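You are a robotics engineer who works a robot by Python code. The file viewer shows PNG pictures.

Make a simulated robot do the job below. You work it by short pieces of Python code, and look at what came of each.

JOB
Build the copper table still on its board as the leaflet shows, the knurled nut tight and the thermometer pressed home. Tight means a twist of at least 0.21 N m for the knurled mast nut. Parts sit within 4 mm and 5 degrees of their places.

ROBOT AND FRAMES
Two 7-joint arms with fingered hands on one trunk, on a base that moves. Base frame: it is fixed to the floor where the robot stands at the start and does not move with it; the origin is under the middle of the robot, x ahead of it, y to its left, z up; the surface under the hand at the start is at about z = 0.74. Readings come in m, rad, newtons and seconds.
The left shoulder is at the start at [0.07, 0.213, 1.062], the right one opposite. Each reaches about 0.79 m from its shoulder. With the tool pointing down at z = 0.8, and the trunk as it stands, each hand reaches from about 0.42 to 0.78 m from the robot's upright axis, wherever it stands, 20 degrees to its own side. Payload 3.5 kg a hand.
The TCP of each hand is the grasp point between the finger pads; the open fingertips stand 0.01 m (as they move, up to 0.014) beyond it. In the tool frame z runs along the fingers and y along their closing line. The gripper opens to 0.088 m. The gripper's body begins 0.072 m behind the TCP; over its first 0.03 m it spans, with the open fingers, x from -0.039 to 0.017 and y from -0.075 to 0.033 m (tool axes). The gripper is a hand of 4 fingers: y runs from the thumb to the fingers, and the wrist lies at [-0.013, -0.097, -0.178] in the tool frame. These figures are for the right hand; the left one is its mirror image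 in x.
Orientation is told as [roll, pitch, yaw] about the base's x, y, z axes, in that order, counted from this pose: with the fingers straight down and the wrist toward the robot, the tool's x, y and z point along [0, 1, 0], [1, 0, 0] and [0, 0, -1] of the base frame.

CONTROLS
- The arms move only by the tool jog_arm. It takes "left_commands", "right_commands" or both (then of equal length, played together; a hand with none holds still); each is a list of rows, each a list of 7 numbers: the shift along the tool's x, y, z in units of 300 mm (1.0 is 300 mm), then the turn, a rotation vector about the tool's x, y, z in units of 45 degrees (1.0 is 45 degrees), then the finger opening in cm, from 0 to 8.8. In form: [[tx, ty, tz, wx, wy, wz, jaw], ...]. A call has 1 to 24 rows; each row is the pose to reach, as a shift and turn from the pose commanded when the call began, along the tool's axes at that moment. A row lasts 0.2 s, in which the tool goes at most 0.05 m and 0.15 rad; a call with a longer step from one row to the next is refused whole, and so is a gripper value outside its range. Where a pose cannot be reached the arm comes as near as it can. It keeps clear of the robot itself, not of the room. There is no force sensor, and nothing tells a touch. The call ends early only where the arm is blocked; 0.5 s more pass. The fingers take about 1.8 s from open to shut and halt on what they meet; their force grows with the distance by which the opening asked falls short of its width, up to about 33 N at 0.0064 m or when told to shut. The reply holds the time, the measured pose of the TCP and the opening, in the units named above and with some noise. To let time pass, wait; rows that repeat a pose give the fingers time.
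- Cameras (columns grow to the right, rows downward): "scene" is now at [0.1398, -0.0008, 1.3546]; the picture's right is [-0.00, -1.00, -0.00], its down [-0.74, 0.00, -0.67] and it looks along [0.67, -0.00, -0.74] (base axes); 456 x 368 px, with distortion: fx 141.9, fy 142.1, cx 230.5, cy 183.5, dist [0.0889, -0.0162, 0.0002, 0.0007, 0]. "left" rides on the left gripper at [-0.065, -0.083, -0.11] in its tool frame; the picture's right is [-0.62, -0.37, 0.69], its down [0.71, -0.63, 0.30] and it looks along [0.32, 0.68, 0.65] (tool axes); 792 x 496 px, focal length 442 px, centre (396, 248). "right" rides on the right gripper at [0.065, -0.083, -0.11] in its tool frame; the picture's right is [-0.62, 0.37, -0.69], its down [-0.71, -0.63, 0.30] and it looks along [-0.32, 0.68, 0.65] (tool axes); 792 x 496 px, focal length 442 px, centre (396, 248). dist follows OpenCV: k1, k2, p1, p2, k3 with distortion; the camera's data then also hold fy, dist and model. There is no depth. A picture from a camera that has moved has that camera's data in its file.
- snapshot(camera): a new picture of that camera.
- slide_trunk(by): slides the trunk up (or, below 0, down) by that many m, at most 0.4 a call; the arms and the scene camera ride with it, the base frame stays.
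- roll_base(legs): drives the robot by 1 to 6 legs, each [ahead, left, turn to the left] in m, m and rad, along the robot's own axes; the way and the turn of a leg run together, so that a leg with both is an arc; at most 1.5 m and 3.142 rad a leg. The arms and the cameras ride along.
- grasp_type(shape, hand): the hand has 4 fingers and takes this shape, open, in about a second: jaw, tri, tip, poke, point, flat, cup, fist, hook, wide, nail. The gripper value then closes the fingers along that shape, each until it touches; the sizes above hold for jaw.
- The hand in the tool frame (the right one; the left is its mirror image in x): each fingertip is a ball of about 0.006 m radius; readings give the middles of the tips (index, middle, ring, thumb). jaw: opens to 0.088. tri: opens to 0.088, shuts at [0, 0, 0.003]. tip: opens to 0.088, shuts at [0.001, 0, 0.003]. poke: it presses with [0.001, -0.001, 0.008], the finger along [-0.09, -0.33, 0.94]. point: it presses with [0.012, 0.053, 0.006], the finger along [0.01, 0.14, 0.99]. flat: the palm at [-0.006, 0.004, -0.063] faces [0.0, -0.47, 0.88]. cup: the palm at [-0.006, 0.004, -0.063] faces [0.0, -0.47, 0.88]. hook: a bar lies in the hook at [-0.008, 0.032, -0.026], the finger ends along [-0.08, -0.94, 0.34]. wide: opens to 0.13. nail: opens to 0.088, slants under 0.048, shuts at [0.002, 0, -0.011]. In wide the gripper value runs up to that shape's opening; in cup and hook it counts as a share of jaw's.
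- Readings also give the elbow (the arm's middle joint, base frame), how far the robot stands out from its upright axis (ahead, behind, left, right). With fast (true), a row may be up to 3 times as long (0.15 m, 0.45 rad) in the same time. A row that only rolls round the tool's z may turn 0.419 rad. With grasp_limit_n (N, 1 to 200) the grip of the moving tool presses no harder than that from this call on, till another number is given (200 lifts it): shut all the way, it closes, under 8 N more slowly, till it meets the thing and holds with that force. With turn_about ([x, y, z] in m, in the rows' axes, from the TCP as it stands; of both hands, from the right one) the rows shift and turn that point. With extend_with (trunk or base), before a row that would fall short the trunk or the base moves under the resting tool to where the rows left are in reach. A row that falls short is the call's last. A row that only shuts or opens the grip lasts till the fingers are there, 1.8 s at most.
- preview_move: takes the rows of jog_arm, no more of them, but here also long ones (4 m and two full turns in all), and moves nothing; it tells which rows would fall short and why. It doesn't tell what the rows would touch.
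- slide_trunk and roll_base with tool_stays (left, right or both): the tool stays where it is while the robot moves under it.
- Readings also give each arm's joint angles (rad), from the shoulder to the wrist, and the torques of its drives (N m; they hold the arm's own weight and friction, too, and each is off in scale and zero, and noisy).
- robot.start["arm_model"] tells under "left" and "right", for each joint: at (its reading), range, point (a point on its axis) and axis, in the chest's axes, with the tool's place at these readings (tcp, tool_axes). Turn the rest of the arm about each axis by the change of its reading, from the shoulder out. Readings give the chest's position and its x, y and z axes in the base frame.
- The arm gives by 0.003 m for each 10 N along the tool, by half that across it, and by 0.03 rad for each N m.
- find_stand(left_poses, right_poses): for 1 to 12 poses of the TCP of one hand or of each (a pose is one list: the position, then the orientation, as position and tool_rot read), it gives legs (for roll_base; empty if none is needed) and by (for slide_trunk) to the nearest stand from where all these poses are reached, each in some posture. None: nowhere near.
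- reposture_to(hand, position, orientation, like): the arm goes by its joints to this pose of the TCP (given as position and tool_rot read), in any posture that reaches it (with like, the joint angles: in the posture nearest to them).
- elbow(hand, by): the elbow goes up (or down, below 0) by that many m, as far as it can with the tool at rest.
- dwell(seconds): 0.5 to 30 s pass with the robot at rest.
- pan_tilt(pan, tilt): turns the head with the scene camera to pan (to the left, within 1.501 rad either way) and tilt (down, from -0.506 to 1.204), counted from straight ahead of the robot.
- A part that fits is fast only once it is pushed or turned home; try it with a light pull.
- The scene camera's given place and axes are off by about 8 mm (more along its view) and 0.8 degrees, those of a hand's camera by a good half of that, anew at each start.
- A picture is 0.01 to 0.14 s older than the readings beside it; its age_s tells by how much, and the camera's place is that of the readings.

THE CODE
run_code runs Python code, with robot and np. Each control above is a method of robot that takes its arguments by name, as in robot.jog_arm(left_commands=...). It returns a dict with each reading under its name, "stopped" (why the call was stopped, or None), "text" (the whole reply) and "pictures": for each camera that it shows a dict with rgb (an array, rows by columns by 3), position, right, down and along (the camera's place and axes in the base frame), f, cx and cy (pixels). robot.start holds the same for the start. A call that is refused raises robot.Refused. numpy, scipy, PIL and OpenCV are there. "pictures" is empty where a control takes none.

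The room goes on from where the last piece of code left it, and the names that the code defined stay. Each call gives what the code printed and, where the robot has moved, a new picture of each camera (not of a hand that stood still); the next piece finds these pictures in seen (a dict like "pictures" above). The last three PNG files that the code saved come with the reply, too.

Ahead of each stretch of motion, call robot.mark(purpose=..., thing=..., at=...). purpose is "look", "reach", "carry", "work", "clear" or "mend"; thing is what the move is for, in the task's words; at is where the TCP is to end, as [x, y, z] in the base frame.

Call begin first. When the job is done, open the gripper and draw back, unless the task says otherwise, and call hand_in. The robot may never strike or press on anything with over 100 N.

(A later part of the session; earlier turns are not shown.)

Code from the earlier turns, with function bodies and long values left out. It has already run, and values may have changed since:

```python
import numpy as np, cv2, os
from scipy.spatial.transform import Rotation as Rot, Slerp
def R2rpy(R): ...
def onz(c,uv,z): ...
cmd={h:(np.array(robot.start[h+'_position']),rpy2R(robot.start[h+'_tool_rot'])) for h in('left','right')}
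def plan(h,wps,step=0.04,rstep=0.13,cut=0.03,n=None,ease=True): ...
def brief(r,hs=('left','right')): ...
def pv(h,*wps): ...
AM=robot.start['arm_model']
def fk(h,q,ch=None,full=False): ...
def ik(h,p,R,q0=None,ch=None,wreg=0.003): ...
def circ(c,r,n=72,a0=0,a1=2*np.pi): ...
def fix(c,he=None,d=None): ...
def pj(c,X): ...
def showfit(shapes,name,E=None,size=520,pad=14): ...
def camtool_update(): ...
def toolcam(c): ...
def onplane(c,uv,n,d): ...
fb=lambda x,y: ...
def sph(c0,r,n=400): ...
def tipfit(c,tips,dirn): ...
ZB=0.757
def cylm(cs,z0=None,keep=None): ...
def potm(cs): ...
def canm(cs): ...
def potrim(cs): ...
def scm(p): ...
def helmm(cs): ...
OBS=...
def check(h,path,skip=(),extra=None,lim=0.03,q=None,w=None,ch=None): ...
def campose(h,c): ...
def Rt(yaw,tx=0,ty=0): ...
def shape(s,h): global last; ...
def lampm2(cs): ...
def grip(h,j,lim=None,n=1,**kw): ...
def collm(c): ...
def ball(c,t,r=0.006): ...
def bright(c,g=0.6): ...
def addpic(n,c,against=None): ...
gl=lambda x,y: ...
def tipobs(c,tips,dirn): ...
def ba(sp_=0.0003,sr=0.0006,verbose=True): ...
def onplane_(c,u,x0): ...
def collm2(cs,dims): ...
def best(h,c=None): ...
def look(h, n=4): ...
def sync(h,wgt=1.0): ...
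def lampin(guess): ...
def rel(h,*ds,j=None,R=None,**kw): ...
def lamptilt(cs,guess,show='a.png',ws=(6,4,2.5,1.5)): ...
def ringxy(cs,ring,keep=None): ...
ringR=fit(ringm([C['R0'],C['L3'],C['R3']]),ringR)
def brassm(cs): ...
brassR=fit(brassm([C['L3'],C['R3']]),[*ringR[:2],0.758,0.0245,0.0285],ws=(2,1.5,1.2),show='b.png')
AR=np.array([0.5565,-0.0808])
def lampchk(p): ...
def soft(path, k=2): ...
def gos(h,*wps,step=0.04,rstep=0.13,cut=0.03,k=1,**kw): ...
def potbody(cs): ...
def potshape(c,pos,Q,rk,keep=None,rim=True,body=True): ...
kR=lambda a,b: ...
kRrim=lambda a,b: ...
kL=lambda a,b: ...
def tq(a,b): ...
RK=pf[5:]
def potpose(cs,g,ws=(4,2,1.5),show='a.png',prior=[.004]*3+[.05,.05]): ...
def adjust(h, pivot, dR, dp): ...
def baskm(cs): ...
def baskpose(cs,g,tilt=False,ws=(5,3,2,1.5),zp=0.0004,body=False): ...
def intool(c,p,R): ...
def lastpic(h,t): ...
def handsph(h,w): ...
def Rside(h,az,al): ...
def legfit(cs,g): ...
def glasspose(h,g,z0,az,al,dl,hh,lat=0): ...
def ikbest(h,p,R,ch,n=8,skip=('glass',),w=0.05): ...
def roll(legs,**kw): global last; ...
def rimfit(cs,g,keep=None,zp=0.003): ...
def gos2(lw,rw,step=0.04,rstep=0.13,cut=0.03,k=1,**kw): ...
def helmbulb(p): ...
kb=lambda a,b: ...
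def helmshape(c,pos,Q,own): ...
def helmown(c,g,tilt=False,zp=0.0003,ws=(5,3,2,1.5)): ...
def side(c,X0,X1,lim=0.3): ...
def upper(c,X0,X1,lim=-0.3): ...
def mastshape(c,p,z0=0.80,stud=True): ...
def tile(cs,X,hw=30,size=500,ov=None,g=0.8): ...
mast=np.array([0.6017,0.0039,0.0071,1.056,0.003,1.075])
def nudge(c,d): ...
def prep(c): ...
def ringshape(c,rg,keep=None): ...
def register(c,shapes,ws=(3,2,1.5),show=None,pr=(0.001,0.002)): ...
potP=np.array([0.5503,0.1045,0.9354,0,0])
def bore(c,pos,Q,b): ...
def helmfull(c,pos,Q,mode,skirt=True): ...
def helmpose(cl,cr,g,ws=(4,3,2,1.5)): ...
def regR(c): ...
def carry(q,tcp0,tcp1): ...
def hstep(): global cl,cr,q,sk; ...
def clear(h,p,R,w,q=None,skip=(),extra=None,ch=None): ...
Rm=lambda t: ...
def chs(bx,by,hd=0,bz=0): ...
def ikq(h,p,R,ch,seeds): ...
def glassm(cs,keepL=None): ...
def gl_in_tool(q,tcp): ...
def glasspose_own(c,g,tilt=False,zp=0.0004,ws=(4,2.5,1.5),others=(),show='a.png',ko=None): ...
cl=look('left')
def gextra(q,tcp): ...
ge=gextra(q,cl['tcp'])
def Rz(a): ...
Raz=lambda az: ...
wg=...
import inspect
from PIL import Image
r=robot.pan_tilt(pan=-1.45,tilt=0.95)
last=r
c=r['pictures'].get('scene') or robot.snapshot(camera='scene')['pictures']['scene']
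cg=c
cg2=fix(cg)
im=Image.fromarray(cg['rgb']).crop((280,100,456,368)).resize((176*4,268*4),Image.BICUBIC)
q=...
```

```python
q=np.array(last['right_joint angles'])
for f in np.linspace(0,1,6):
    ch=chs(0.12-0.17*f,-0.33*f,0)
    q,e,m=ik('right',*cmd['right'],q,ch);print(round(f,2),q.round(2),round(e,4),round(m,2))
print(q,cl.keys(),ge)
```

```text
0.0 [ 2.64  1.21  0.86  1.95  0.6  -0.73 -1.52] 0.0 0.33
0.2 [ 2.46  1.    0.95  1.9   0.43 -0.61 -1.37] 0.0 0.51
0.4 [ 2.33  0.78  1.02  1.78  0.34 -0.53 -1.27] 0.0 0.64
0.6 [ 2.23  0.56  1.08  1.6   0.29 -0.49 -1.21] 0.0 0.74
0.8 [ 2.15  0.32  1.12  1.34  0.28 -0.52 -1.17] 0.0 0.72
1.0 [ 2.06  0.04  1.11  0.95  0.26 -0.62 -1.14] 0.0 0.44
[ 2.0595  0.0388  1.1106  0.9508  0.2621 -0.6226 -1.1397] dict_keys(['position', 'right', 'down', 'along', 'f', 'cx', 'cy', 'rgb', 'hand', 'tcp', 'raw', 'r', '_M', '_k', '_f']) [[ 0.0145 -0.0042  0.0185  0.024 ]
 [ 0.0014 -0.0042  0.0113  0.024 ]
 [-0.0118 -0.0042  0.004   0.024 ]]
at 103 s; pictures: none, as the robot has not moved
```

```python
robot.mark(purpose='carry',thing='glass',at=[0.5565,-0.0808,0.79])
r=robot.pan_tilt(pan=0.1,tilt=0.827);last=r
r=roll([[-0.172,-0.327,0]],tool_stays='right')
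print(r['text'])
```

```text
t 112.8 stopped None
left [0.3138, -0.0565, 0.8505] [-1.071, 0.0, 0.12] w 0.0357 err mm [ 1.7  2.4 -0.4] q [1.499, 1.887, 1.115, 2.255, 0.093, -0.276, -0.791] tq [1.93, 0.83, 5.5, 2.0, -1.14, -0.4, -0.02]
right [0.5601, -0.1954, 1.0487] [0.002, -0.344, 1.205] w 0.0283 err mm [ 0.1  4.6 -1.3] q [2.072, 0.054, 1.089, 0.981, 0.243, -0.614, -1.124] tq [18.06, 2.54, 4.09, -3.98, -1.16, 0.27, 0.06]
[-0.05, -0.3246, 0.006]
t: 112.8
left_position: [0.3138, -0.0565, 0.8505]
left_tool_rot: [-1.071, 0.0, 0.12]
left_gripper_width: 0.0357
left_shape: tri
left_fingertips: [[-0.0069, 0.0241, 0.0035], [0.0077, 0.0209, 0.0036], [0.021, -0.0044, -0.0568], [-0.0004, -0.0262, 0.0031]]
left_joint angles: [1.499, 1.887, 1.115, 2.255, 0.093, -0.276, -0.791]
left_joint torques: [1.93, 0.83, 5.5, 2.0, -1.14, -0.4, -0.02]
left_elbow: [-0.0535, 0.1757, 1.0591]
right_position: [0.5601, -0.1954, 1.0487]
right_tool_rot: [0.002, -0.344, 1.205]
right_gripper_width: 0.0283
right_shape: tri
right_fingertips: [[0.0066, 0.0199, 0.003], [-0.0077, 0.0203, 0.0033], [-0.0202, -0.0065, -0.0477], [-0.0003, -0.0204, 0.0031]]
right_joint angles: [2.072, 0.054, 1.089, 0.981, 0.243, -0.614, -1.124]
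right_joint torques: [18.06, 2.54, 4.09, -3.98, -1.16, 0.27, 0.06]
right_elbow: [0.2858, -0.5251, 1.197]
trunk travel left (down, up): [-0.63, 0.21]
robot x, y, heading: [-0.05, -0.3246, 0.006]
stands out: [0.65, 0.265, 0.57, 0.279]
chest position: [-0.0493, -0.324, 1.0663]
chest axes: [[1.0, 0.0074, -0.0029], [-0.0074, 1.0, -0.002], [0.0029, 0.002, 1.0]]
head pan, tilt: [0.098, 0.826]
at 113 s; pictures: scene, right, left
```

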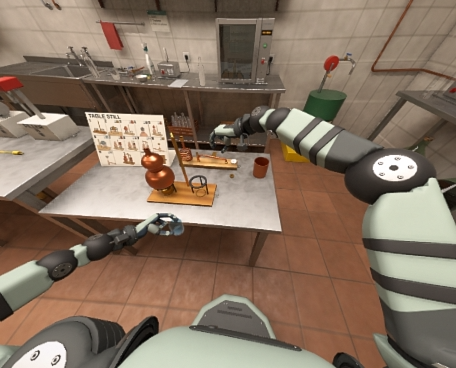

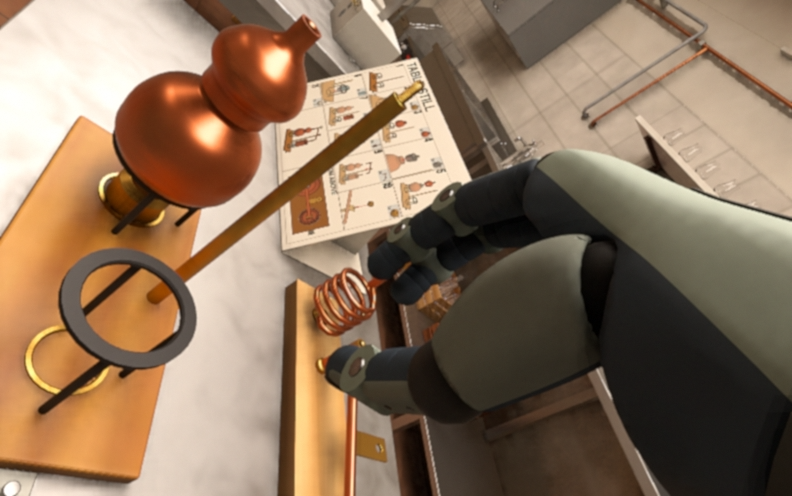

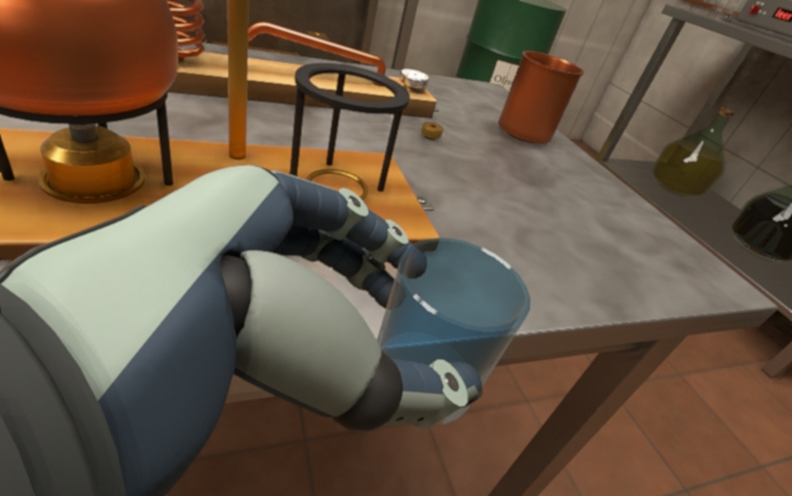

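```python
cr=look('right');cl2=look('left')
cr2=register(cr,lambda c:ringshape(c,ringR)+mastshape(c,mast,0.86)+[(c,circ(brassR[:3],brassR[4]),None)]+potshape(c,potP[:3],np.eye(3),RK,lambda a,b:b@[0.7,-0.7]<0.3,rim=False),show='a.png',pr=(0.003,0.004))
print('shift at ring', (onz(cr,pj(cr2,ringR[:3])[0],ringR[2])-ringR[:3])*1e3)
prep(cl2)
showfit(ringshape(cl2,ringR)+[(cl2,circ(brassR[:3],brassR[4]),None)],'b.png') if False else None
print(ringR,brassR,mast)
```

```text
fit [ 0.0018  0.0004  0.0001 -0.0003 -0.0025 -0.0001] sd mm [0.14 0.15 0.12 0.39 0.37 0.18] med [(144, 0.33), (118, 0.22), (138, 0.12), (14, 0.63), (76, 0.2), (83, 0.47)]
shift at ring [-0.9389  0.2372  0.    ]
[ 0.5565 -0.0808  0.8499  0.034   0.0444  0.0045] [ 0.5566 -0.0808  0.7589  0.0246  0.0281] [0.6017 0.0039 0.0071 1.056  0.003  1.075 ]
at 113 s; pictures: a.png
```

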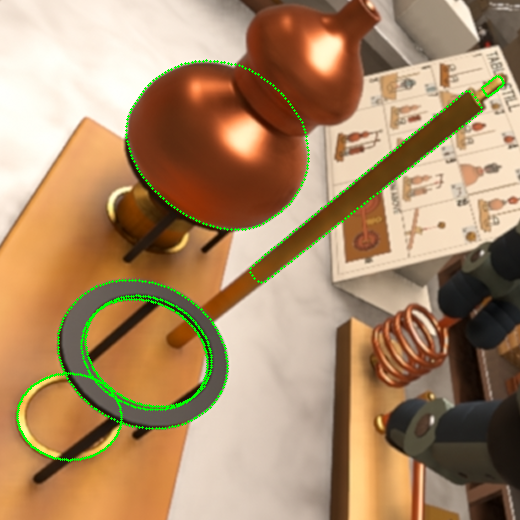

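```python
gq0=None
for n_ in ['qg','qq','gq']:
    print(n_, globals().get(n_))
p,R=cl2['tcp'];f=R[:,2].copy();f[2]=0;f/=np.linalg.norm(f)
g0=p+R@[0,-0.0026,0.003]+0.0074*f-[0,0,0.032]
gq=glasspose_own(cl2,np.r_[g0,0,0],tilt=True,zp=0.002)
gl_in_tool(gq,cl2['tcp']);gtcp=cl2['tcp']
```

```text
qg None
qq [ 1.3822  1.8742  1.1916  2.2587  0.0393 -0.2692 -0.7776]
gq [0.6829 0.0883 0.7423 0.0214 0.0228 0.0531]
fit [ 0.3141 -0.0671  0.8153  0.0358 -0.0047] sd mm [0.64 0.33 0.41 2.92 4.56] med [(66, 0.32), (24, 0.26)]
glass ahead of tips 8.3 sideways (tool y) -1.4 tip height 33.4 tilt [ 2.1 -0.3]
at 113 s; pictures: a.png
```

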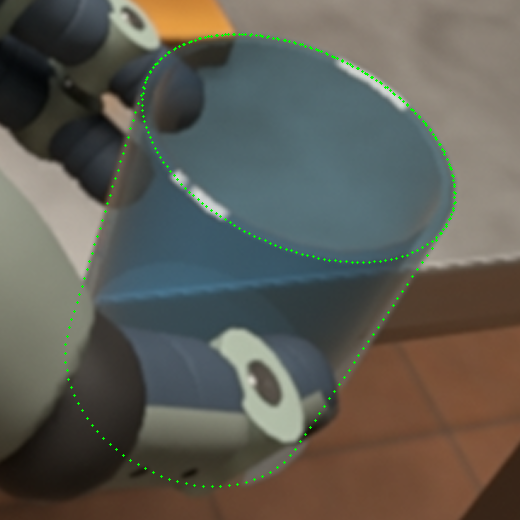

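```python
def heldrel(q,tcp):
    p,R=tcp;return R.T@(np.array(q[:3])-p),R.T@tq(*q[3:5])@[0,0,1]
def rotto(a,b):
    v=np.cross(a,b);s=np.linalg.norm(v);return np.eye(3) if s<1e-9 else Rot.from_rotvec(v/s*np.arctan2(s,a@b)).as_matrix()
def placepose(hr,R,tgt,level=1.0):
    o,ax=hr;D=Rot.from_rotvec(level*Rot.from_matrix(rotto(R@ax,np.array([0,0,1.]))).as_rotvec()).as_matrix();R2=D@R;return np.array(tgt)-R2@o,R2
hrg=heldrel(gq,gtcp)
ts=np.array([0.0241,0.0209,0.0262])
OBS.pop('glass',None)
o,ax=hrg;ge=np.array([[*(o+ax*z),0.023] for z in (0.022,0.032)])
for az in (-0.15,-0.1,-0.05,0,0.05,0.1,0.15):
    p,R=placepose(hrg,Raz(az),[*AR,ZB])
    f=np.array([np.cos(az),np.sin(az),0])
    for dw in (0,0.002):
        print(az,dw,end=' ')
        check('left',[(p-f*d+[0,0,0.004*(dw==0)],R,0) for d in (0.07,0.04,0.02,0.01,0.0)],w=ts+dw,lim=0.015)
```

```text
-0.15 0 rows 5 ik err 0.0 limit margin 0.35 q end [ 1.22  0.79  1.32  1.82 -0.16  1.52 -0.03] [('legR3', -2, 'middle', 4), ('legR2', 10, 'thumb', 4)]
-0.15 0.002 rows 5 ik err 0.0 limit margin 0.35 q end [ 1.22  0.79  1.31  1.81 -0.16  1.51 -0.01] [('legR3', -3, 'middle', 4), ('legR2', 9, 'thumb', 4)]
-0.1 0 rows 5 ik err 0.0 limit margin 0.28 q end [ 1.19  0.76  1.36  1.8  -0.19  1.57 -0.06] [('legR3', 0, 'middle', 4), ('legR2', 9, 'thumb', 4)]
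-0.1 0.002 rows 5 ik err 0.0 limit margin 0.29 q end [ 1.19  0.76  1.34  1.79 -0.19  1.57 -0.05] [('legR3', -1, 'index', 4), ('legR2', 8, 'thumb', 4)]
-0.05 0 rows 5 ik err 0.0 limit margin 0.22 q end [ 1.17  0.73  1.38  1.77 -0.23  1.63 -0.09] [('legR3', 2, 'middle', 4), ('legR2', 8, 'thumb', 4)]
-0.05 0.002 rows 5 ik err 0.0 limit margin 0.22 q end [ 1.17  0.73  1.37  1.76 -0.22  1.62 -0.07] [('legR3', 1, 'index', 4), ('legR2', 7, 'thumb', 4)]
0 0 rows 5 ik err 0.0 limit margin 0.16 q end [ 1.15  0.71  1.42  1.75 -0.21  1.68 -0.08] [('legR3', 3, 'index', 4), ('legR2', 7, 'thumb', 4)]
0 0.002 rows 5 ik err 0.0 limit margin 0.17 q end [ 1.14  0.7   1.41  1.74 -0.21  1.67 -0.07] [('legR3', 2, 'index', 4), ('legR2', 6, 'thumb', 4)]
0.05 0 rows 5 ik err 0.0001 limit margin 0.1 q end [ 1.12  0.68  1.48  1.72 -0.15  1.73 -0.04] [('legR3', 5, 'index', 4), ('legR2', 7, 'thumb', 4)]
0.05 0.002 rows 5 ik err 0.0001 limit margin 0.11 q end [ 1.12  0.67  1.47  1.71 -0.15  1.72 -0.03] [('legR3', 3, 'index', 4), ('legR2', 5, 'thumb', 4)]
0.1 0 rows 5 ik err 0.0001 limit margin 0.05 q end [ 1.09  0.65  1.54  1.69 -0.08  1.77  0.  ] [('legR2', 5, 'thumb', 4), ('legR3', 6, 'index', 4)]
0.1 0.002 rows 5 ik err 0.0001 limit margin 0.06 q end [ 1.09  0.64  1.53  1.68 -0.08  1.77  0.01] [('legR2', 4, 'thumb', 4), ('legR3', 4, 'index', 4)]
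0.15 0 rows 5 ik err 0.0017 limit margin 0.01 q end [1.05 0.61 1.61 1.66 0.   1.81 0.05] [('legR2', 4, 'thumb', 4), ('legR3', 7, 'index', 4)]
0.15 0.002 rows 5 ik err 0.0004 limit margin 0.01 q end [ 1.05  0.61  1.6   1.65 -0.01  1.81  0.06] [('legR2', 2, 'thumb', 4), ('legR3', 5, 'index', 4)]
at 113 s; pictures: none, as the robot has not moved
```

```python
az=0.03;f=np.array([np.cos(az),np.sin(az),0])
pG,RG=placepose(hrg,Raz(az),[*AR,ZB])
print(pG,R2rpy(RG))
Rm=lambda a:Rz(a-az)@RG
wps=[((0.385,-0.10,0.835),Rm(-0.9)),((0.455,-0.095,0.812),Rm(-0.25)),(pG-0.045*f+[0,0,0.008],RG)]
pth=plan('left',wps)
check('left',pth,w=ts,extra=ge,lim=0.03)
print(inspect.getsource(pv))
pv('left',pth+[(pG,RG,0)])
```

```text
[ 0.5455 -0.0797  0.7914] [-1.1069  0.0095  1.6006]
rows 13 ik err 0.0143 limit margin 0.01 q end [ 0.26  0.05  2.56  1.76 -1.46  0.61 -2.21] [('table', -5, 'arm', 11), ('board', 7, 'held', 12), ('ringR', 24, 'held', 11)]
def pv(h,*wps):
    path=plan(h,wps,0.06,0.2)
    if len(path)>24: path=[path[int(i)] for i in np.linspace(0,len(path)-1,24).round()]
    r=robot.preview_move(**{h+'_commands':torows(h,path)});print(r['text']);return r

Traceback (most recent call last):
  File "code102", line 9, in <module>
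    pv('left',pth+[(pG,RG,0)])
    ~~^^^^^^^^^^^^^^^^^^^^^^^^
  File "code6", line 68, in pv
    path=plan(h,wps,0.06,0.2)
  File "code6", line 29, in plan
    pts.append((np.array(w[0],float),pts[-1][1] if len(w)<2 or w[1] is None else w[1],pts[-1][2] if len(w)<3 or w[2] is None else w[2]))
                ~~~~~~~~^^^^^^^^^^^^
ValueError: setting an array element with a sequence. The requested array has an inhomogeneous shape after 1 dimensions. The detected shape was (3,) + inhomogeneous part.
at 113 s; pictures: none, as the robot has not moved
```

```python
print(np.array(AM['left']['range']))
def trace(h,pth,ch=None):
    q=np.array(last[h+'_joint angles'])
    for p,R,j in pth:
        q,e,m=ik(h,p,R,q,ch);print(p.round(3),q.round(2),round(e,4),round(m,2),fk(h,q,ch,True)[2][3].round(2))
wps=[((0.385,-0.085,0.835),Rm(-0.95)),((0.465,-0.075,0.812),Rm(-0.35)),(pG-0.04*f+[0,0,0.008],Rm(-0.05)),(pG-0.015*f+[0,0,0.006],RG),(pG,RG)]
pth=plan('left',wps,cut=0.015)
trace('left',pth)
r=pv('left',*wps)
```

```text
[[-1.1519  2.9671]
 [-0.4014  2.5656]
 [-2.5656  2.5656]
 [ 0.0349  2.5133]
 [-1.4661  1.4661]
 [-2.0071  2.0071]
 [-3.002   3.002 ]]
[ 0.322 -0.062  0.849] [ 1.5   1.87  1.08  2.28  0.03 -0.17 -0.76] 0.0 0.23 [-0.05  0.18  1.06]
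[ 0.341 -0.069  0.845] [ 1.5   1.81  1.    2.32 -0.1   0.02 -0.74] 0.0 0.19 [-0.03  0.18  1.05]
[ 0.359 -0.076  0.841] [ 1.48  1.71  0.94  2.35 -0.26  0.23 -0.73] 0.0 0.16 [-0.01  0.19  1.05]
[ 0.378 -0.082  0.836] [ 1.44  1.59  0.89  2.37 -0.45  0.43 -0.74] 0.0 0.14 [0.03 0.19 1.04]
[ 0.396 -0.084  0.832] [ 1.38  1.45  0.87  2.37 -0.65  0.63 -0.78] 0.0 0.15 [0.07 0.18 1.04]
[ 0.413 -0.082  0.827] [ 1.32  1.31  0.87  2.34 -0.88  0.81 -0.86] 0.0 0.17 [0.1  0.17 1.02]
[ 0.43  -0.079  0.822] [ 1.24  1.16  0.92  2.3  -1.14  0.98 -0.99] 0.0 0.22 [0.14 0.15 1.  ]
[ 0.447 -0.077  0.817] [ 0.71  1.03  1.55  2.23 -1.29  1.06 -1.35] 0.0001 0.17 [0.13 0.13 0.93]
[ 0.464 -0.076  0.812] [ 0.19  0.62  2.32  2.14 -1.29  0.97 -1.9 ] 0.0 0.18 [0.08 0.04 0.82]
[ 0.481 -0.077  0.807] [ 0.19  0.35  2.46  2.03 -1.38  0.86 -2.15] 0.0001 0.09 [ 0.09 -0.03  0.79]
[ 0.498 -0.08   0.802] [ 0.24  0.16  2.52  1.88 -1.44  0.74 -2.25] 0.0001 0.02 [ 0.11 -0.08  0.79]
[ 0.527 -0.08   0.797] [ 0.35  0.05  2.56  1.65 -1.46  0.66 -2.19] 0.004 0.01 [ 0.14 -0.11  0.8 ]
[ 0.545 -0.08   0.791] [ 0.42  0.06  2.52  1.53 -1.46  0.7  -2.11] 0.0001 0.01 [ 0.16 -0.11  0.81]
every row is in reach
left fingertips at the last pose, as now bent (base frame): [[0.553, -0.057, 0.796], [0.546, -0.06, 0.783], [0.488, -0.086, 0.798], [0.551, -0.107, 0.791]]
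at 113 s; pictures: scene
```

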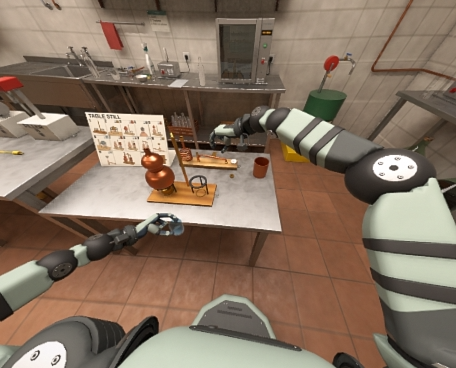

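```python
print({k:v for k,v in r.items() if k not in('pictures','text')});print(OBS['table'])
for q0 in ([1.15,0.71,1.42,1.75,-0.21,1.68,-0.08],[0.42,0.06,2.52,1.53,-1.46,0.7,-2.11]):
    q,e,m=ik('left',pG,RG,np.array(q0));print(q.round(2),e,m,np.array(fk('left',q,None,True)[2]).round(3))
# null-space family at the stop pose
from scipy.optimize import least_squares
def family(h,p,R,q0,ch=None,idx=2,vals=np.arange(0.4,2.6,0.2)):
    lo,hi=np.array(AM[h]['range']).T;q=np.array(q0,float)
    for v in vals:
        def g(x):
            a,b=fk(h,x,ch);return np.r_[a-p,0.3*Rot.from_matrix(b@R.T).as_rotvec(),0.1*(x[idx]-v),1e-4*(x-q)]
        o=least_squares(g,q);q=o.x;print(round(v,2),q.round(2),round(np.linalg.norm(o.fun[:6]),4),round(np.minimum(q-lo,hi-q).min(),2),fk(h,q,ch,True)[2][3].round(2))
family('left',pG-0.04*f+[0,0,0.008],Rm(-0.05),[1.15,0.71,1.42,1.75,-0.21,1.68,-0.08],vals=np.arange(1.4,2.6,0.2))
family('left',pG-0.04*f+[0,0,0.008],Rm(-0.05),[1.15,0.71,1.42,1.75,-0.21,1.68,-0.08],vals=np.arange(1.4,0.2,-0.2))
```

```text
{'stopped': None, 'every row is in reach': '', 'left fingertips at the last pose, as now bent (base frame)': [[0.553, -0.057, 0.796], [0.546, -0.06, 0.783], [0.488, -0.086, 0.798], [0.551, -0.107, 0.791]]}
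(0.7, 0, 0, 0.6, 0.7, 0.741)
[ 1.13  0.68  1.43  1.72 -0.22  1.7  -0.07] 2.362081557814782e-07 0.30458835097267944 [[ 0.017 -0.178  1.066]
 [ 0.016 -0.11   1.066]
 [ 0.078 -0.054  1.037]
 [ 0.237  0.055  0.957]
 [ 0.348 -0.119  0.871]
 [ 0.384 -0.181  0.861]
 [ 0.422 -0.147  0.841]]
[ 0.42  0.06  2.52  1.53 -1.46  0.7  -2.11] 0.00013485017293529613 0.010000000000000231 [[ 0.017 -0.178  1.066]
 [ 0.016 -0.11   1.066]
 [ 0.052 -0.105  0.985]
 [ 0.158 -0.11   0.806]
 [ 0.341 -0.235  0.839]
 [ 0.384 -0.181  0.861]
 [ 0.422 -0.147  0.841]]
1.4 [1.16 0.8  1.4  1.94 0.01 1.73 0.13] 0.0 0.28 [0.22 0.08 0.97]
1.6 [1.05 0.8  1.6  1.94 0.31 1.74 0.29] 0.0 0.27 [0.21 0.08 0.95]
1.8 [0.94 0.77 1.8  1.92 0.62 1.75 0.46] 0.0 0.26 [0.21 0.08 0.93]
2.0 [0.84 0.71 2.   1.89 0.94 1.78 0.63] 0.0 0.22 [0.2  0.06 0.91]
2.2 [0.74 0.62 2.2  1.84 1.26 1.84 0.79] 0.0 0.17 [0.2  0.04 0.89]
2.4 [0.64 0.51 2.4  1.79 1.55 1.93 0.91] 0.0 -0.09 [0.19 0.02 0.86]
2.6 [0.56 0.38 2.6  1.74 1.8  2.04 0.97] 0.0 -0.33 [ 0.18 -0.01  0.84]
1.4 [1.16 0.8  1.4  1.94 0.01 1.73 0.13] 0.0 0.28 [0.22 0.08 0.97]
1.2 [ 1.27  0.77  1.2   1.94 -0.3   1.74 -0.04] 0.0 0.27 [0.23 0.08 0.99]
1.0 [ 1.36  0.71  1.    1.92 -0.64  1.75 -0.22] 0.0 0.25 [0.25 0.07 1.  ]
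0.8 [ 1.44  0.62  0.8   1.88 -1.01  1.79 -0.42] 0.0 0.21 [0.26 0.05 1.01]
0.6 [ 1.51  0.48  0.6   1.82 -1.38  1.87 -0.6 ] 0.0 0.09 [0.28 0.01 1.03]
0.4 [ 1.57  0.33  0.4   1.76 -1.69  1.99 -0.7 ] 0.0 -0.22 [ 0.3  -0.02  1.04]
at 113 s; pictures: none, as the robot has not moved
```

```python
q=np.array(last['left_joint angles']);lo,hi=np.array(AM['left']['range']).T
for p,R,j in pth:
    def g(x):
        a,b=fk('left',x);return np.r_[a-p,0.3*Rot.from_matrix(b@R.T).as_rotvec(),0.01*(x[4]+0.1),1e-4*(x-q)]
    o=least_squares(g,q);q=o.x;print(p.round(3),q.round(2),round(np.linalg.norm(o.fun[:6]),4),round(np.minimum(q-lo,hi-q).min(),2),fk('left',q,None,True)[2][3].round(2))
```

```text
[ 0.322 -0.062  0.849] [ 1.15  1.83  1.33  2.28 -0.1  -0.17 -0.74] 0.0 0.23 [-0.03  0.18  1.08]
[ 0.341 -0.069  0.845] [ 1.49  1.8   1.01  2.32 -0.1   0.02 -0.74] 0.0 0.19 [-0.03  0.18  1.05]
[ 0.359 -0.076  0.841] [ 1.95  1.81  0.57  2.36 -0.1   0.23 -0.75] 0.0 0.16 [-0.03  0.18  1.02]
[ 0.378 -0.082  0.836] [ 2.4   1.88  0.15  2.37 -0.1   0.43 -0.79] 0.0 0.14 [-0.02  0.17  0.98]
[ 0.396 -0.084  0.832] [ 2.67  2.02 -0.07  2.37 -0.1   0.61 -0.88] 0.0 0.14 [-0.02  0.15  0.94]
[ 0.413 -0.082  0.827] [ 2.79  2.27 -0.12  2.36 -0.1   0.76 -1.07] 0.0 0.16 [-0.02  0.11  0.87]
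[ 0.43  -0.079  0.822] [ 2.86  2.71 -0.04  2.32 -0.1   0.87 -1.47] 0.0 -0.14 [-0.03  0.01  0.8 ]
[ 0.447 -0.077  0.817] [ 2.97  3.37  0.17  2.27 -0.1   0.86 -2.11] 0.0 -0.8 [-0.   -0.17  0.78]
[ 0.464 -0.076  0.812] [ 3.17  3.86  0.44  2.2  -0.1   0.72 -2.6 ] 0.0 -1.29 [ 0.05 -0.29  0.84]
[ 0.481 -0.077  0.807] [ 3.41  4.09  0.69  2.11 -0.1   0.53 -2.83] 0.0 -1.53 [ 0.09 -0.34  0.89]
[ 0.498 -0.08   0.802] [ 3.65  4.2   0.94  2.   -0.1   0.31 -2.94] 0.0 -1.63 [ 0.11 -0.36  0.93]
[ 0.527 -0.08   0.797] [ 3.94  4.21  1.23  1.82 -0.1   0.08 -3.  ] 0.0 -1.64 [ 0.14 -0.35  0.96]
[ 0.545 -0.08   0.791] [ 4.    4.16  1.28  1.73 -0.1   0.03 -3.01] 0.0 -1.59 [ 0.16 -0.35  0.96]
at 113 s; pictures: none, as the robot has not moved
```

```python
def loop(h,p,R,q0,ch=None,ds=0.15,n=40):
    lo,hi=np.array(AM[h]['range']).T
    def e(x):
        a,b=fk(h,x,ch);return np.r_[a-p,0.3*Rot.from_matrix(b@R.T).as_rotvec()]
    def J(x):
        e0=e(x);return np.array([(e(x+1e-5*np.eye(7)[i])-e0)/1e-5 for i in range(7)]).T
    def corr(x):
        for i in range(6):
            d=np.linalg.pinv(J(x))@e(x);x=x-d*min(1,0.4/np.linalg.norm(d))
            if np.linalg.norm(d)<1e-4: break
        return x
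    q0=corr(corr(np.array(q0,float)));out={}
    n0=np.linalg.svd(J(q0))[2][-1]
    for s in(1,-1):
        x=q0.copy();v=s*n0
        for i in range(n):
            out[s*i]=x.copy()
            if np.minimum(x-lo,hi-x).min()<-0.05: break
            w=np.linalg.svd(J(x))[2][-1];v=w if w@v>0 else -w;x=corr(x+ds*v)
    return [(out[k],np.minimum(out[k]-lo,hi-out[k]).min(),fk(h,out[k],ch,True)[2][3]) for k in sorted(out)]
q=np.array([1.13,0.68,1.43,1.72,-0.22,1.7,-0.07])
for p,R,j in pth[::-1][::2]:
    L=loop('left',p,R,q);b=max(L,key=lambda a:a[1]+0.1*min(1.466-abs(a[0][4]),0.6));q=b[0]
    print('P',p.round(3),'best',q.round(2),round(b[1],2),b[2].round(2))
    for x,m,el in L[::max(1,len(L)//7)]: print('     ',x.round(2),round(m,2),el.round(2))
```

```text
P [ 0.545 -0.08   0.791] best [1.09 0.69 1.53 1.73 0.02 1.7  0.08] 0.31 [0.23 0.06 0.95]
      [ 1.32  0.42  0.85  1.5  -1.58  1.87 -0.97] -0.12 [ 0.28 -0.01  0.98]
      [ 1.26  0.55  1.05  1.61 -1.14  1.76 -0.69] 0.24 [0.26 0.02 0.97]
      [ 1.21  0.63  1.23  1.69 -0.68  1.72 -0.38] 0.29 [0.25 0.04 0.97]
      [ 1.13  0.68  1.43  1.72 -0.22  1.7  -0.07] 0.3 [0.24 0.06 0.96]
      [1.05 0.68 1.64 1.72 0.25 1.7  0.23] 0.3 [0.23 0.06 0.94]
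      [0.98 0.64 1.84 1.68 0.71 1.72 0.53] 0.29 [0.23 0.04 0.93]
      [0.91 0.55 2.02 1.6  1.17 1.77 0.84] 0.24 [0.23 0.02 0.91]
      [0.84 0.43 2.23 1.49 1.61 1.88 1.12] -0.14 [ 0.23 -0.01  0.89]
P [ 0.498 -0.08   0.802] best [ 1.24  0.84  1.29  2.   -0.04  1.69  0.13] 0.31 [0.22 0.09 0.99]
      [ 1.59  0.38  0.39  1.85 -1.62  1.9  -0.65] -0.15 [ 0.29 -0.01  1.04]
      [ 1.52  0.58  0.64  1.92 -1.18  1.78 -0.47] 0.23 [0.27 0.04 1.03]
      [ 1.44  0.72  0.88  1.97 -0.71  1.72 -0.23] 0.29 [0.25 0.07 1.02]
      [ 1.31  0.81  1.14  1.99 -0.26  1.7   0.01] 0.31 [0.23 0.09 1.  ]
      [1.16 0.85 1.44 1.99 0.18 1.69 0.25] 0.31 [0.21 0.09 0.97]
      [0.99 0.82 1.73 1.98 0.61 1.71 0.48] 0.3 [0.2  0.09 0.95]
      [0.83 0.74 2.02 1.94 1.05 1.76 0.71] 0.25 [0.2  0.07 0.92]
      [0.68 0.61 2.31 1.87 1.48 1.85 0.9 ] -0.01 [0.19 0.04 0.88]
P [ 0.464 -0.076  0.812] best [1.51 0.9  1.11 2.17 0.92 1.51 1.03] 0.34 [0.22 0.11 1.04]
      [ 1.76  0.4   0.06  2.12 -1.54  1.57 -0.4 ] -0.08 [0.29 0.01 1.09]
      [ 1.81  0.58  0.21  2.16 -1.06  1.52 -0.15] 0.35 [0.27 0.05 1.1 ]
      [ 1.83  0.7   0.35  2.19 -0.57  1.49  0.14] 0.32 [0.25 0.07 1.1 ]
      [ 1.81  0.8   0.54  2.2  -0.09  1.49  0.43] 0.31 [0.23 0.09 1.09]
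      [1.71 0.87 0.77 2.2  0.37 1.49 0.71] 0.32 [0.22 0.1  1.07]
      [1.56 0.9  1.04 2.18 0.81 1.5  0.97] 0.33 [0.22 0.11 1.05]
      [1.36 0.89 1.33 2.15 1.23 1.53 1.21] 0.24 [0.22 0.1  1.02]
P [ 0.43  -0.079  0.822] best [1.99 0.12 0.11 2.31 0.89 1.49 2.05] 0.21 [ 0.3  -0.08  1.16]
      [ 1.78 -0.46 -0.77  2.3  -1.03  1.5   1.14] -0.06 [ 0.29 -0.22  1.1 ]
      [ 1.9  -0.38 -0.58  2.31 -0.68  1.48  1.3 ] 0.02 [ 0.29 -0.2   1.13]
      [ 1.98 -0.28 -0.41  2.32 -0.32  1.47  1.47] 0.12 [ 0.29 -0.18  1.15]
      [ 2.02 -0.17 -0.25  2.32  0.04  1.47  1.64] 0.19 [ 0.29 -0.15  1.17]
      [ 2.03 -0.06 -0.09  2.32  0.41  1.47  1.82] 0.19 [ 0.29 -0.12  1.17]
      [2.01 0.07 0.06 2.31 0.77 1.48 1.99] 0.2 [ 0.3  -0.09  1.16]
      [1.95 0.21 0.21 2.3  1.13 1.5  2.15] 0.22 [ 0.3  -0.05  1.15]
      [1.87 0.36 0.38 2.28 1.49 1.54 2.28] -0.02 [ 0.29 -0.01  1.12]
P [ 0.396 -0.084  0.832] best [ 1.86 -0.21 -0.28  2.36  0.83  1.8   2.39] 0.15 [ 0.3  -0.16  1.12]
      [ 1.75 -0.47 -0.56  2.37  0.39  1.78  2.31] -0.07 [ 0.29 -0.23  1.09]
      [ 1.79 -0.41 -0.48  2.37  0.5   1.78  2.33] -0.01 [ 0.29 -0.21  1.1 ]
      [ 1.82 -0.35 -0.41  2.37  0.61  1.79  2.35] 0.05 [ 0.3  -0.2   1.11]
      [ 1.84 -0.28 -0.35  2.37  0.72  1.79  2.37] 0.12 [ 0.3  -0.18  1.12]
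      [ 1.86 -0.21 -0.28  2.36  0.83  1.8   2.39] 0.15 [ 0.3  -0.16  1.12]
      [ 1.88 -0.14 -0.22  2.36  0.94  1.81  2.41] 0.15 [ 0.3  -0.14  1.13]
      [ 1.88 -0.07 -0.16  2.36  1.06  1.82  2.43] 0.16 [ 0.31 -0.12  1.13]
      [ 1.89  0.01 -0.1   2.35  1.17  1.83  2.45] 0.16 [ 0.31 -0.1   1.13]
      [ 1.89  0.08 -0.04  2.35  1.28  1.84  2.46] 0.16 [ 0.3  -0.08  1.13]
      [1.89 0.16 0.03 2.34 1.39 1.85 2.47] 0.07 [ 0.3  -0.06  1.13]
      [1.88 0.24 0.09 2.34 1.5  1.86 2.49] -0.03 [ 0.3  -0.04  1.13]
      [1.87 0.32 0.15 2.33 1.61 1.88 2.49] -0.14 [ 0.29 -0.02  1.12]
P [ 0.359 -0.076  0.841] best [ 1.73 -0.18 -0.5   2.34  0.91  2.18  2.51] -0.17 [ 0.31 -0.15  1.09]
      [ 1.73 -0.18 -0.5   2.34  0.91  2.18  2.51] -0.17 [ 0.31 -0.15  1.09]
P [ 0.322 -0.062  0.849] best [ 1.65 -0.1  -0.68  2.26  0.97  2.52  2.54] -0.51 [ 0.31 -0.12  1.07]
      [ 1.65 -0.1  -0.68  2.26  0.97  2.52  2.54] -0.51 [ 0.31 -0.12  1.07]
at 113 s; pictures: none, as the robot has not moved
```

```python
qc=np.array(last['left_joint angles'])
pp=pG-0.075*f+[0,0,0.02];Rp=Rm(-0.08)
L=loop('left',pp,Rp,[1.24,0.84,1.29,2.0,-0.04,1.69,0.13])
for x,m,el in L[::2]: print(x.round(2),round(m,2),el.round(2))
qt=min(L,key=lambda a:abs(a[0][4]+0.0))[0];print(qt.round(3))
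for s in np.linspace(0,1,11):
    q=qc+(qt-qc)*s;p,R=fk('left',q);o=clear('left',p,R,ts,q,(),ge);k=sorted(o,key=lambda k:o[k][0])[:2]
    print(p.round(3),'tilt',np.degrees(np.arccos((R@hrg[1])[2])).round(0),[(a,round(o[a][0]*1e3),o[a][1]) for a in k])
```

```text
[ 1.7   0.29  0.23  2.   -1.55  1.99 -0.41] -0.09 [ 0.3  -0.03  1.07]
[ 1.68  0.42  0.37  2.03 -1.34  1.93 -0.35] 0.08 [0.29 0.   1.07]
[ 1.64  0.53  0.5   2.05 -1.11  1.88 -0.28] 0.13 [0.28 0.03 1.06]
[ 1.59  0.63  0.63  2.07 -0.89  1.85 -0.2 ] 0.16 [0.26 0.05 1.05]
[ 1.53  0.71  0.78  2.09 -0.66  1.82 -0.11] 0.18 [0.25 0.07 1.03]
[ 1.45  0.78  0.93  2.1  -0.45  1.81 -0.02] 0.2 [0.24 0.08 1.02]
[ 1.35  0.83  1.1   2.1  -0.24  1.8   0.07] 0.21 [0.23 0.09 1.  ]
[ 1.24  0.86  1.27  2.11 -0.04  1.8   0.15] 0.21 [0.21 0.1  0.99]
[1.13 0.87 1.45 2.1  0.16 1.8  0.23] 0.21 [0.2  0.1  0.97]
[1.01 0.87 1.63 2.1  0.35 1.8  0.31] 0.2 [0.2  0.1  0.95]
[0.9  0.85 1.81 2.09 0.55 1.82 0.39] 0.19 [0.19 0.09 0.94]
[0.79 0.81 1.98 2.08 0.75 1.83 0.47] 0.18 [0.18 0.09 0.92]
[0.69 0.76 2.15 2.07 0.95 1.86 0.55] 0.15 [0.17 0.08 0.9 ]
[0.6  0.68 2.31 2.05 1.16 1.89 0.63] 0.12 [0.17 0.06 0.88]
[0.52 0.59 2.46 2.02 1.36 1.94 0.69] 0.07 [0.16 0.04 0.85]
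[0.45 0.48 2.62 2.   1.57 2.   0.74] -0.1 [0.15 0.01 0.83]
[ 1.245  0.86   1.27   2.105 -0.037  1.797  0.15 ]
[ 0.312 -0.058  0.851] tilt 2.0 [('table', 75, 'held'), ('board', 160, 'middle')]
[ 0.343 -0.054  0.833] tilt 6.0 [('table', 55, 'held'), ('board', 124, 'middle')]
[ 0.373 -0.052  0.817] tilt 10.0 [('table', 39, 'held'), ('board', 92, 'middle')]
[ 0.4   -0.05   0.805] tilt 12.0 [('table', 27, 'held'), ('board', 65, 'middle')]
[ 0.424 -0.049  0.796] tilt 14.0 [('table', 18, 'held'), ('board', 41, 'held')]
[ 0.444 -0.05   0.791] tilt 14.0 [('table', 13, 'held'), ('board', 19, 'held')]
[ 0.46  -0.053  0.79 ] tilt 13.0 [('board', 4, 'held'), ('table', 11, 'held')]
[ 0.471 -0.058  0.791] tilt 11.0 [('board', -2, 'held'), ('table', 13, 'held')]
[ 0.477 -0.064  0.796] tilt 8.0 [('board', 2, 'held'), ('table', 18, 'held')]
[ 0.477 -0.072  0.802] tilt 4.0 [('board', 9, 'held'), ('table', 25, 'held')]
code107:8: RuntimeWarning: invalid value encountered in arccos
  print(p.round(3),'tilt',np.degrees(np.arccos((R@hrg[1])[2])).round(0),[(a,round(o[a][0]*1e3),o[a][1]) for a in k])
[ 0.47  -0.082  0.811] tilt nan [('board', 19, 'held'), ('ringR', 25, 'held')]
at 113 s; pictures: none, as the robot has not moved
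```

```python
pp=np.array([0.447,-0.083,0.858]);Rp=Rm(-0.12)
L=loop('left',pp,Rp,[1.24,0.84,1.29,2.0,-0.04,1.69,0.13])
qt=min(L,key=lambda a:abs(a[0][4]+0.0))[0];print(qt.round(3))
for s in np.linspace(0,1,11):
    q=qc+(qt-qc)*s;p,R=fk('left',q);o=clear('left',p,R,ts,q,(),ge);k=sorted(o,key=lambda k:o[k][0])[:2]
    print(p.round(3),'tilt',np.degrees(np.arccos(min(1,(R@hrg[1])[2]))).round(0),[(a,round(o[a][0]*1e3),o[a][1]) for a in k])
q=qt
for p,R in [(pp,Rp),((0.465,-0.083,0.82),Rm(-0.05)),(pG-0.045*f+[0,0,0.008],RG),(pG,RG)]:
    q,e,m=ik('left',np.array(p),R,q);print(q.round(2),round(e,4),round(m,2))
```

```text
[1.19  0.968 1.451 2.294 0.025 1.853 0.048]
[ 0.312 -0.058  0.851] tilt 2.0 [('table', 75, 'held'), ('board', 160, 'middle')]
[ 0.341 -0.057  0.838] tilt 6.0 [('table', 60, 'held'), ('board', 128, 'middle')]
[ 0.369 -0.057  0.828] tilt 9.0 [('table', 50, 'held'), ('board', 101, 'middle')]
[ 0.394 -0.057  0.821] tilt 12.0 [('table', 43, 'held'), ('board', 80, 'held')]
[ 0.415 -0.059  0.818] tilt 13.0 [('table', 40, 'held'), ('board', 59, 'held')]
[ 0.433 -0.061  0.819] tilt 13.0 [('table', 40, 'held'), ('board', 45, 'held')]
[ 0.446 -0.064  0.822] tilt 12.0 [('board', 38, 'held'), ('ringR', 42, 'held')]
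[ 0.455 -0.068  0.829] tilt 10.0 [('ringR', 30, 'held'), ('board', 40, 'held')]
[ 0.458 -0.073  0.837] tilt 7.0 [('ringR', 23, 'held'), ('board', 46, 'held')]
[ 0.455 -0.078  0.847] tilt 4.0 [('ringR', 24, 'held'), ('board', 57, 'held')]
[ 0.447 -0.083  0.858] tilt 0.0 [('ringR', 31, 'held'), ('board', 70, 'held')]
[1.19 0.97 1.45 2.29 0.02 1.85 0.05] 0.0 0.15
[1.17 0.86 1.39 2.13 0.02 1.85 0.14] 0.0 0.15
[ 1.12  0.76  1.45  1.92 -0.02  1.82  0.11] 0.0 0.18
[ 1.1   0.69  1.52  1.73 -0.02  1.7   0.06] 0.0 0.31
at 113 s; pictures: none, as the robot has not moved
```

```python
pp=np.array([0.443,-0.083,0.856]);Rp=Rm(-0.17)
L=loop('left',pp,Rp,qt);qt=min(L,key=lambda a:abs(a[0][4]+0.0))[0];print(qt.round(3))
robot.mark(purpose='carry',thing='glass',at=[float(v) for v in pG.round(4)])
r=robot.reposture_to(hand='left',position=[float(v) for v in pp],orientation=[float(v) for v in R2rpy(Rp)],like=[float(v) for v in qt]);last=r
cmd['left']=(pp,Rp);brief(r,('left',));print(r['stopped'],r['left_fingertips'],r['chest position'])
```

```text
[1.293 0.996 1.315 2.321 0.006 1.798 0.08 ]
Traceback (most recent call last):
  File "code109", line 4, in <module>
    r=robot.reposture_to(hand='left',position=[float(v) for v in pp],orientation=[float(v) for v in R2rpy(Rp)],like=[float(v) for v in qt]);last=r
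Refused: it found no way there; nothing moved
at 113 s; pictures: scene
```

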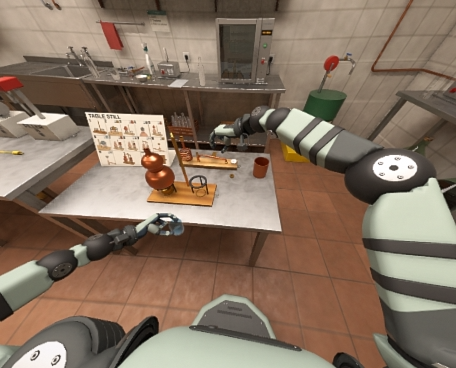

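```python
w0=[((0.385,-0.085,0.835),Rm(-0.95)),((0.465,-0.075,0.812),Rm(-0.35)),(pG-0.04*f+[0,0,0.008],Rm(-0.05)),(pG,RG)]
for ex in ([(pG,Rm(0.15))],[(pG,Rm(0.3))],[(pG,Rm(0.5))],[(pG-0.07*f,RG)],[(pG-0.11*f,RG)]):
    r=pv('left',*w0,*ex);print()
for by,bx in((-0.325,-0.05),(-0.45,-0.05),(-0.55,-0.05),(-0.45,-0.1),(-0.325,-0.13)):
    ch=chs(bx,by,0.006,0.004)
    for p,R in((pG,RG),(pG-0.06*f,RG)):
        q,e,m=ik('left',p,R,np.array([1.3,0.6,1.2,1.5,-0.2,1.3,-0.1]),ch);print(bx,by,q.round(2),round(e,4),round(m,2),fk('left',q,ch,True)[2][3].round(2))
```

```text
left hand would fall short: row 10 (row 10: joint 3, 5 at its end (1 is at the shoulder); short by 0.0 m and 0.087 rad; another posture of the arm reaches the last pose; with extend_with the robot looks for a place from which the rows are in reach)
left fingertips at the last pose, as now bent (base frame): [[0.55, -0.056, 0.796], [0.544, -0.06, 0.783], [0.489, -0.093, 0.798], [0.554, -0.106, 0.791]]

left hand would fall short: row 9, 10 (row 9: joint 3, 5 at its end (1 is at the shoulder); short by 0.008 m and 0.157 rad; another posture of the arm reaches the last pose; with extend_with the robot looks for a place from which the rows are in reach)
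left fingertips at the last pose, as now bent (base frame): [[0.546, -0.056, 0.796], [0.541, -0.061, 0.783], [0.492, -0.102, 0.798], [0.558, -0.105, 0.791]]

left hand would fall short: row 9, 10, 11 (row 9: joint 3, 5 at its end (1 is at the shoulder); short by 0.008 m and 0.157 rad; another posture of the arm reaches the last pose; with extend_with the robot looks for a place from which the rows are in reach)
left fingertips at the last pose, as now bent (base frame): [[0.541, -0.057, 0.796], [0.537, -0.063, 0.783], [0.497, -0.113, 0.798], [0.562, -0.103, 0.791]]

left hand would fall short: row 9, 10 (row 9: joint 3, 5 at its end (1 is at the shoulder); short by 0.006 m and 0.035 rad; another posture of the arm reaches the last pose; with extend_with the robot looks for a place from which the rows are in reach)
left fingertips at the last pose, as now bent (base frame): [[0.483, -0.058, 0.796], [0.476, -0.062, 0.783], [0.418, -0.088, 0.798], [0.481, -0.108, 0.79]]

left hand would fall short: row 10, 11 (row 10: joint 3, 5 at its end (1 is at the shoulder); short by 0.057 m and 0.017 rad; another posture of the arm reaches the last pose; with extend_with the robot looks for a place from which the rows are in reach)
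left fingertips at the last pose, as now bent (base frame): [[0.443, -0.059, 0.796], [0.436, -0.063, 0.783], [0.378, -0.089, 0.798], [0.441, -0.109, 0.79]]

-0.05 -0.325 [ 1.15  0.68  1.39  1.73 -0.3   1.71 -0.12] 0.0 0.3 [0.24 0.05 0.96]
-0.05 -0.325 [ 1.21  0.76  1.25  1.96 -0.21  1.85  0.07] 0.0 0.15 [0.23 0.07 0.97]
-0.05 -0.45 [ 1.09  0.99  1.49  1.74 -0.17  1.41 -0.07] 0.0 0.6 [ 0.18 -0.    0.98]
-0.05 -0.45 [ 1.35  1.08  1.06  1.97 -0.29  1.53  0.04] 0.0 0.48 [0.17 0.01 1.02]
-0.05 -0.55 [1.22 1.15 1.37 1.62 0.01 1.13 0.13] 0.0 0.88 [ 0.15 -0.08  1.01]
-0.05 -0.55 [ 1.28  1.29  1.16  1.85 -0.28  1.21 -0.02] 0.0 0.66 [ 0.11 -0.06  1.02]
-0.1 -0.45 [ 1.07  0.87  1.62  1.52 -0.02  1.31 -0.03] 0.0 0.7 [ 0.15 -0.03  0.97]
-0.1 -0.45 [ 1.11  1.01  1.44  1.78 -0.21  1.43 -0.07] 0.0 0.57 [ 0.13 -0.    0.98]
-0.13 -0.325 [ 1.08  0.52  1.62  1.35 -0.14  1.49 -0.16] 0.0 0.52 [0.18 0.01 0.94]
-0.13 -0.325 [ 1.12  0.65  1.46  1.64 -0.28  1.66 -0.15] 0.0 0.35 [0.16 0.04 0.95]
at 113 s; pictures: scene
```

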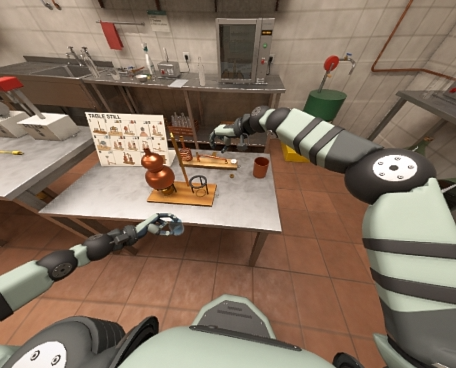

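```python
for bx,by in((-0.05,-0.50),(-0.07,-0.53),(-0.05,-0.56),(-0.11,-0.53)):
    q=np.array(last['left_joint angles']);mm=9
    for s in np.linspace(0,1,6):
        ch=chs(-0.05+(bx+0.05)*s,-0.325+(by+0.325)*s,0.006,0.004);q,e,m=ik('left',*cmd['left'],q,ch);mm=min(mm,m)
    print(bx,by,'after roll',q.round(2),round(e,4),round(mm,2),fk('left',q,ch,True)[2][3].round(2))
    for i,(p,R,j) in enumerate(plan('left',[((0.385,-0.085,0.835),Rm(-0.9)),((0.455,-0.085,0.812),Rm(-0.25)),(pG-0.045*f+[0,0,0.008],RG),(pG,RG)])):
        q,e,m=ik('left',p,R,q,ch)
        if i%3==1: print('    ',p.round(3),q.round(2),round(e,4),round(m,2),fk('left',q,ch,True)[2][3].round(2))
```

```text
-0.05 -0.5 after roll [ 1.47  1.88  1.22  1.66  0.21 -0.86 -0.84] 0.0 0.25 [-0.05  0.    1.06]
     [ 0.337 -0.068  0.845] [ 1.55  1.92  1.12  1.79  0.09 -0.6  -0.71] 0.0 0.65 [-0.06 -0.    1.06]
     [ 0.387 -0.083  0.834] [ 1.62  1.88  0.94  2.   -0.14 -0.03 -0.56] 0.0 0.52 [-0.05  0.    1.05]
     [ 0.427 -0.085  0.821] [ 1.62  1.66  0.77  2.09 -0.45  0.58 -0.47] 0.0 0.42 [0.01 0.01 1.05]
     [ 0.474 -0.083  0.807] [ 1.51  1.29  0.83  2.   -0.54  1.17 -0.23] 0.0 0.51 [ 0.12 -0.01  1.04]
     [ 0.545 -0.08   0.791] [ 1.12  1.09  1.48  1.7  -0.05  1.27  0.05] 0.0 0.73 [ 0.16 -0.04  0.99]
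-0.07 -0.53 after roll [ 1.49  1.79  1.21  1.48  0.19 -0.95 -0.82] 0.0 0.25 [-0.04 -0.02  1.06]
     [ 0.337 -0.068  0.845] [ 1.57  1.83  1.11  1.62  0.07 -0.69 -0.68] 0.0 0.74 [-0.05 -0.02  1.05]
     [ 0.387 -0.083  0.834] [ 1.62  1.81  0.96  1.85 -0.14 -0.11 -0.5 ] 0.0 0.66 [-0.05 -0.02  1.05]
     [ 0.427 -0.085  0.821] [ 1.61  1.63  0.84  1.96 -0.35  0.49 -0.38] 0.0 0.55 [ 0.   -0.02  1.05]
     [ 0.474 -0.083  0.807] [ 1.52  1.32  0.9   1.9  -0.31  1.06 -0.07] 0.0 0.62 [ 0.09 -0.04  1.04]
     [ 0.545 -0.08   0.791] [1.29 1.06 1.31 1.57 0.14 1.15 0.27] 0.0 0.86 [ 0.16 -0.07  1.01]
-0.05 -0.56 after roll [ 1.46  1.79  1.22  1.37  0.2  -1.07 -0.85] 0.0 0.25 [-0.02 -0.05  1.06]
     [ 0.337 -0.068  0.845] [ 1.57  1.86  1.11  1.53  0.09 -0.8  -0.71] 0.0 0.71 [-0.04 -0.06  1.05]
     [ 0.387 -0.083  0.834] [ 1.67  1.88  0.95  1.79 -0.08 -0.23 -0.53] 0.0 0.69 [-0.05 -0.06  1.04]
     [ 0.427 -0.085  0.821] [ 1.7   1.74  0.79  1.94 -0.3   0.37 -0.41] 0.0 0.58 [-0.01 -0.05  1.04]
     [ 0.474 -0.083  0.807] [ 1.63  1.41  0.76  1.9  -0.37  0.97 -0.11] 0.0 0.61 [ 0.09 -0.06  1.05]
     [ 0.545 -0.08   0.791] [1.43 1.13 1.1  1.6  0.11 1.09 0.33] 0.0 0.91 [ 0.16 -0.09  1.03]
-0.11 -0.53 after roll [ 1.53  1.66  1.17  1.38  0.13 -0.95 -0.75] 0.0 0.25 [-0.05 -0.02  1.05]
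     [ 0.337 -0.068  0.845] [ 1.55  1.7   1.1   1.52 -0.   -0.68 -0.6 ] 0.0 0.87 [-0.06 -0.02  1.05]
     [ 0.387 -0.083  0.834] [ 1.55  1.66  1.01  1.74 -0.18 -0.09 -0.42] 0.0 0.77 [-0.05 -0.02  1.05]
     [ 0.427 -0.085  0.821] [ 1.51  1.51  0.97  1.85 -0.3   0.5  -0.28] 0.0 0.67 [-0.   -0.02  1.05]
     [ 0.474 -0.083  0.807] [ 1.43  1.23  1.09  1.75 -0.12  1.02  0.05] 0.0 0.76 [ 0.08 -0.05  1.04]
     [ 0.545 -0.08   0.791] [1.28 0.95 1.37 1.37 0.19 1.07 0.26] 0.0 0.94 [ 0.14 -0.09  1.  ]
at 113 s; pictures: none, as the robot has not moved
```

```python
robot.mark(purpose='carry',thing='glass',at=[float(v) for v in pG.round(4)])
r=roll([[-0.021,-0.205,0]],tool_stays='left')
sync('left',1.0)
wps=[((0.385,-0.085,0.835),Rm(-0.9)),((0.455,-0.085,0.812),Rm(-0.25)),(pG-0.045*f+[0,0,0.009],RG)]
check('left',plan('left',wps),w=ts,extra=ge)
rr=pv('left',*wps,(pG,RG),(pG,Rm(0.2)))
```

```text
t 117.7 stopped None
left [0.3141, -0.0621, 0.8495] [-1.071, 0.0, 0.12] w 0.0357 err mm [ 2.  -3.2 -1.4] q [1.517, 1.782, 1.201, 1.47, 0.215, -0.963, -0.838] tq [3.17, -0.11, 6.35, -1.1, -0.95, -0.5, -0.01]
right [0.5401, -0.4027, 1.0487] [0.0, -0.344, 1.206] w 0.0283 err mm [-0.6  5.3 -0.7] q [2.073, 0.058, 1.089, 0.986, 0.241, -0.613, -1.124] tq [17.71, 2.46, 3.83, -4.26, -1.19, 0.15, 0.05]
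[-0.0693, -0.5349, 0.01]
sync left [ 2.  -2.3 -1.7] [ 1.  -1.3 -6.1]
rows 13 ik err 0.0 limit margin 0.55 q end [1.37 1.19 1.2  1.78 0.07 1.23 0.24] [('board', 8, 'held', 12), ('ringR', 23, 'held', 11), ('table', 24, 'held', 12)]
every row is in reach
left fingertips at the last pose, as now bent (base frame): [[0.547, -0.056, 0.798], [0.541, -0.06, 0.784], [0.488, -0.096, 0.799], [0.553, -0.105, 0.792]]
at 118 s; pictures: scene, right, left
```

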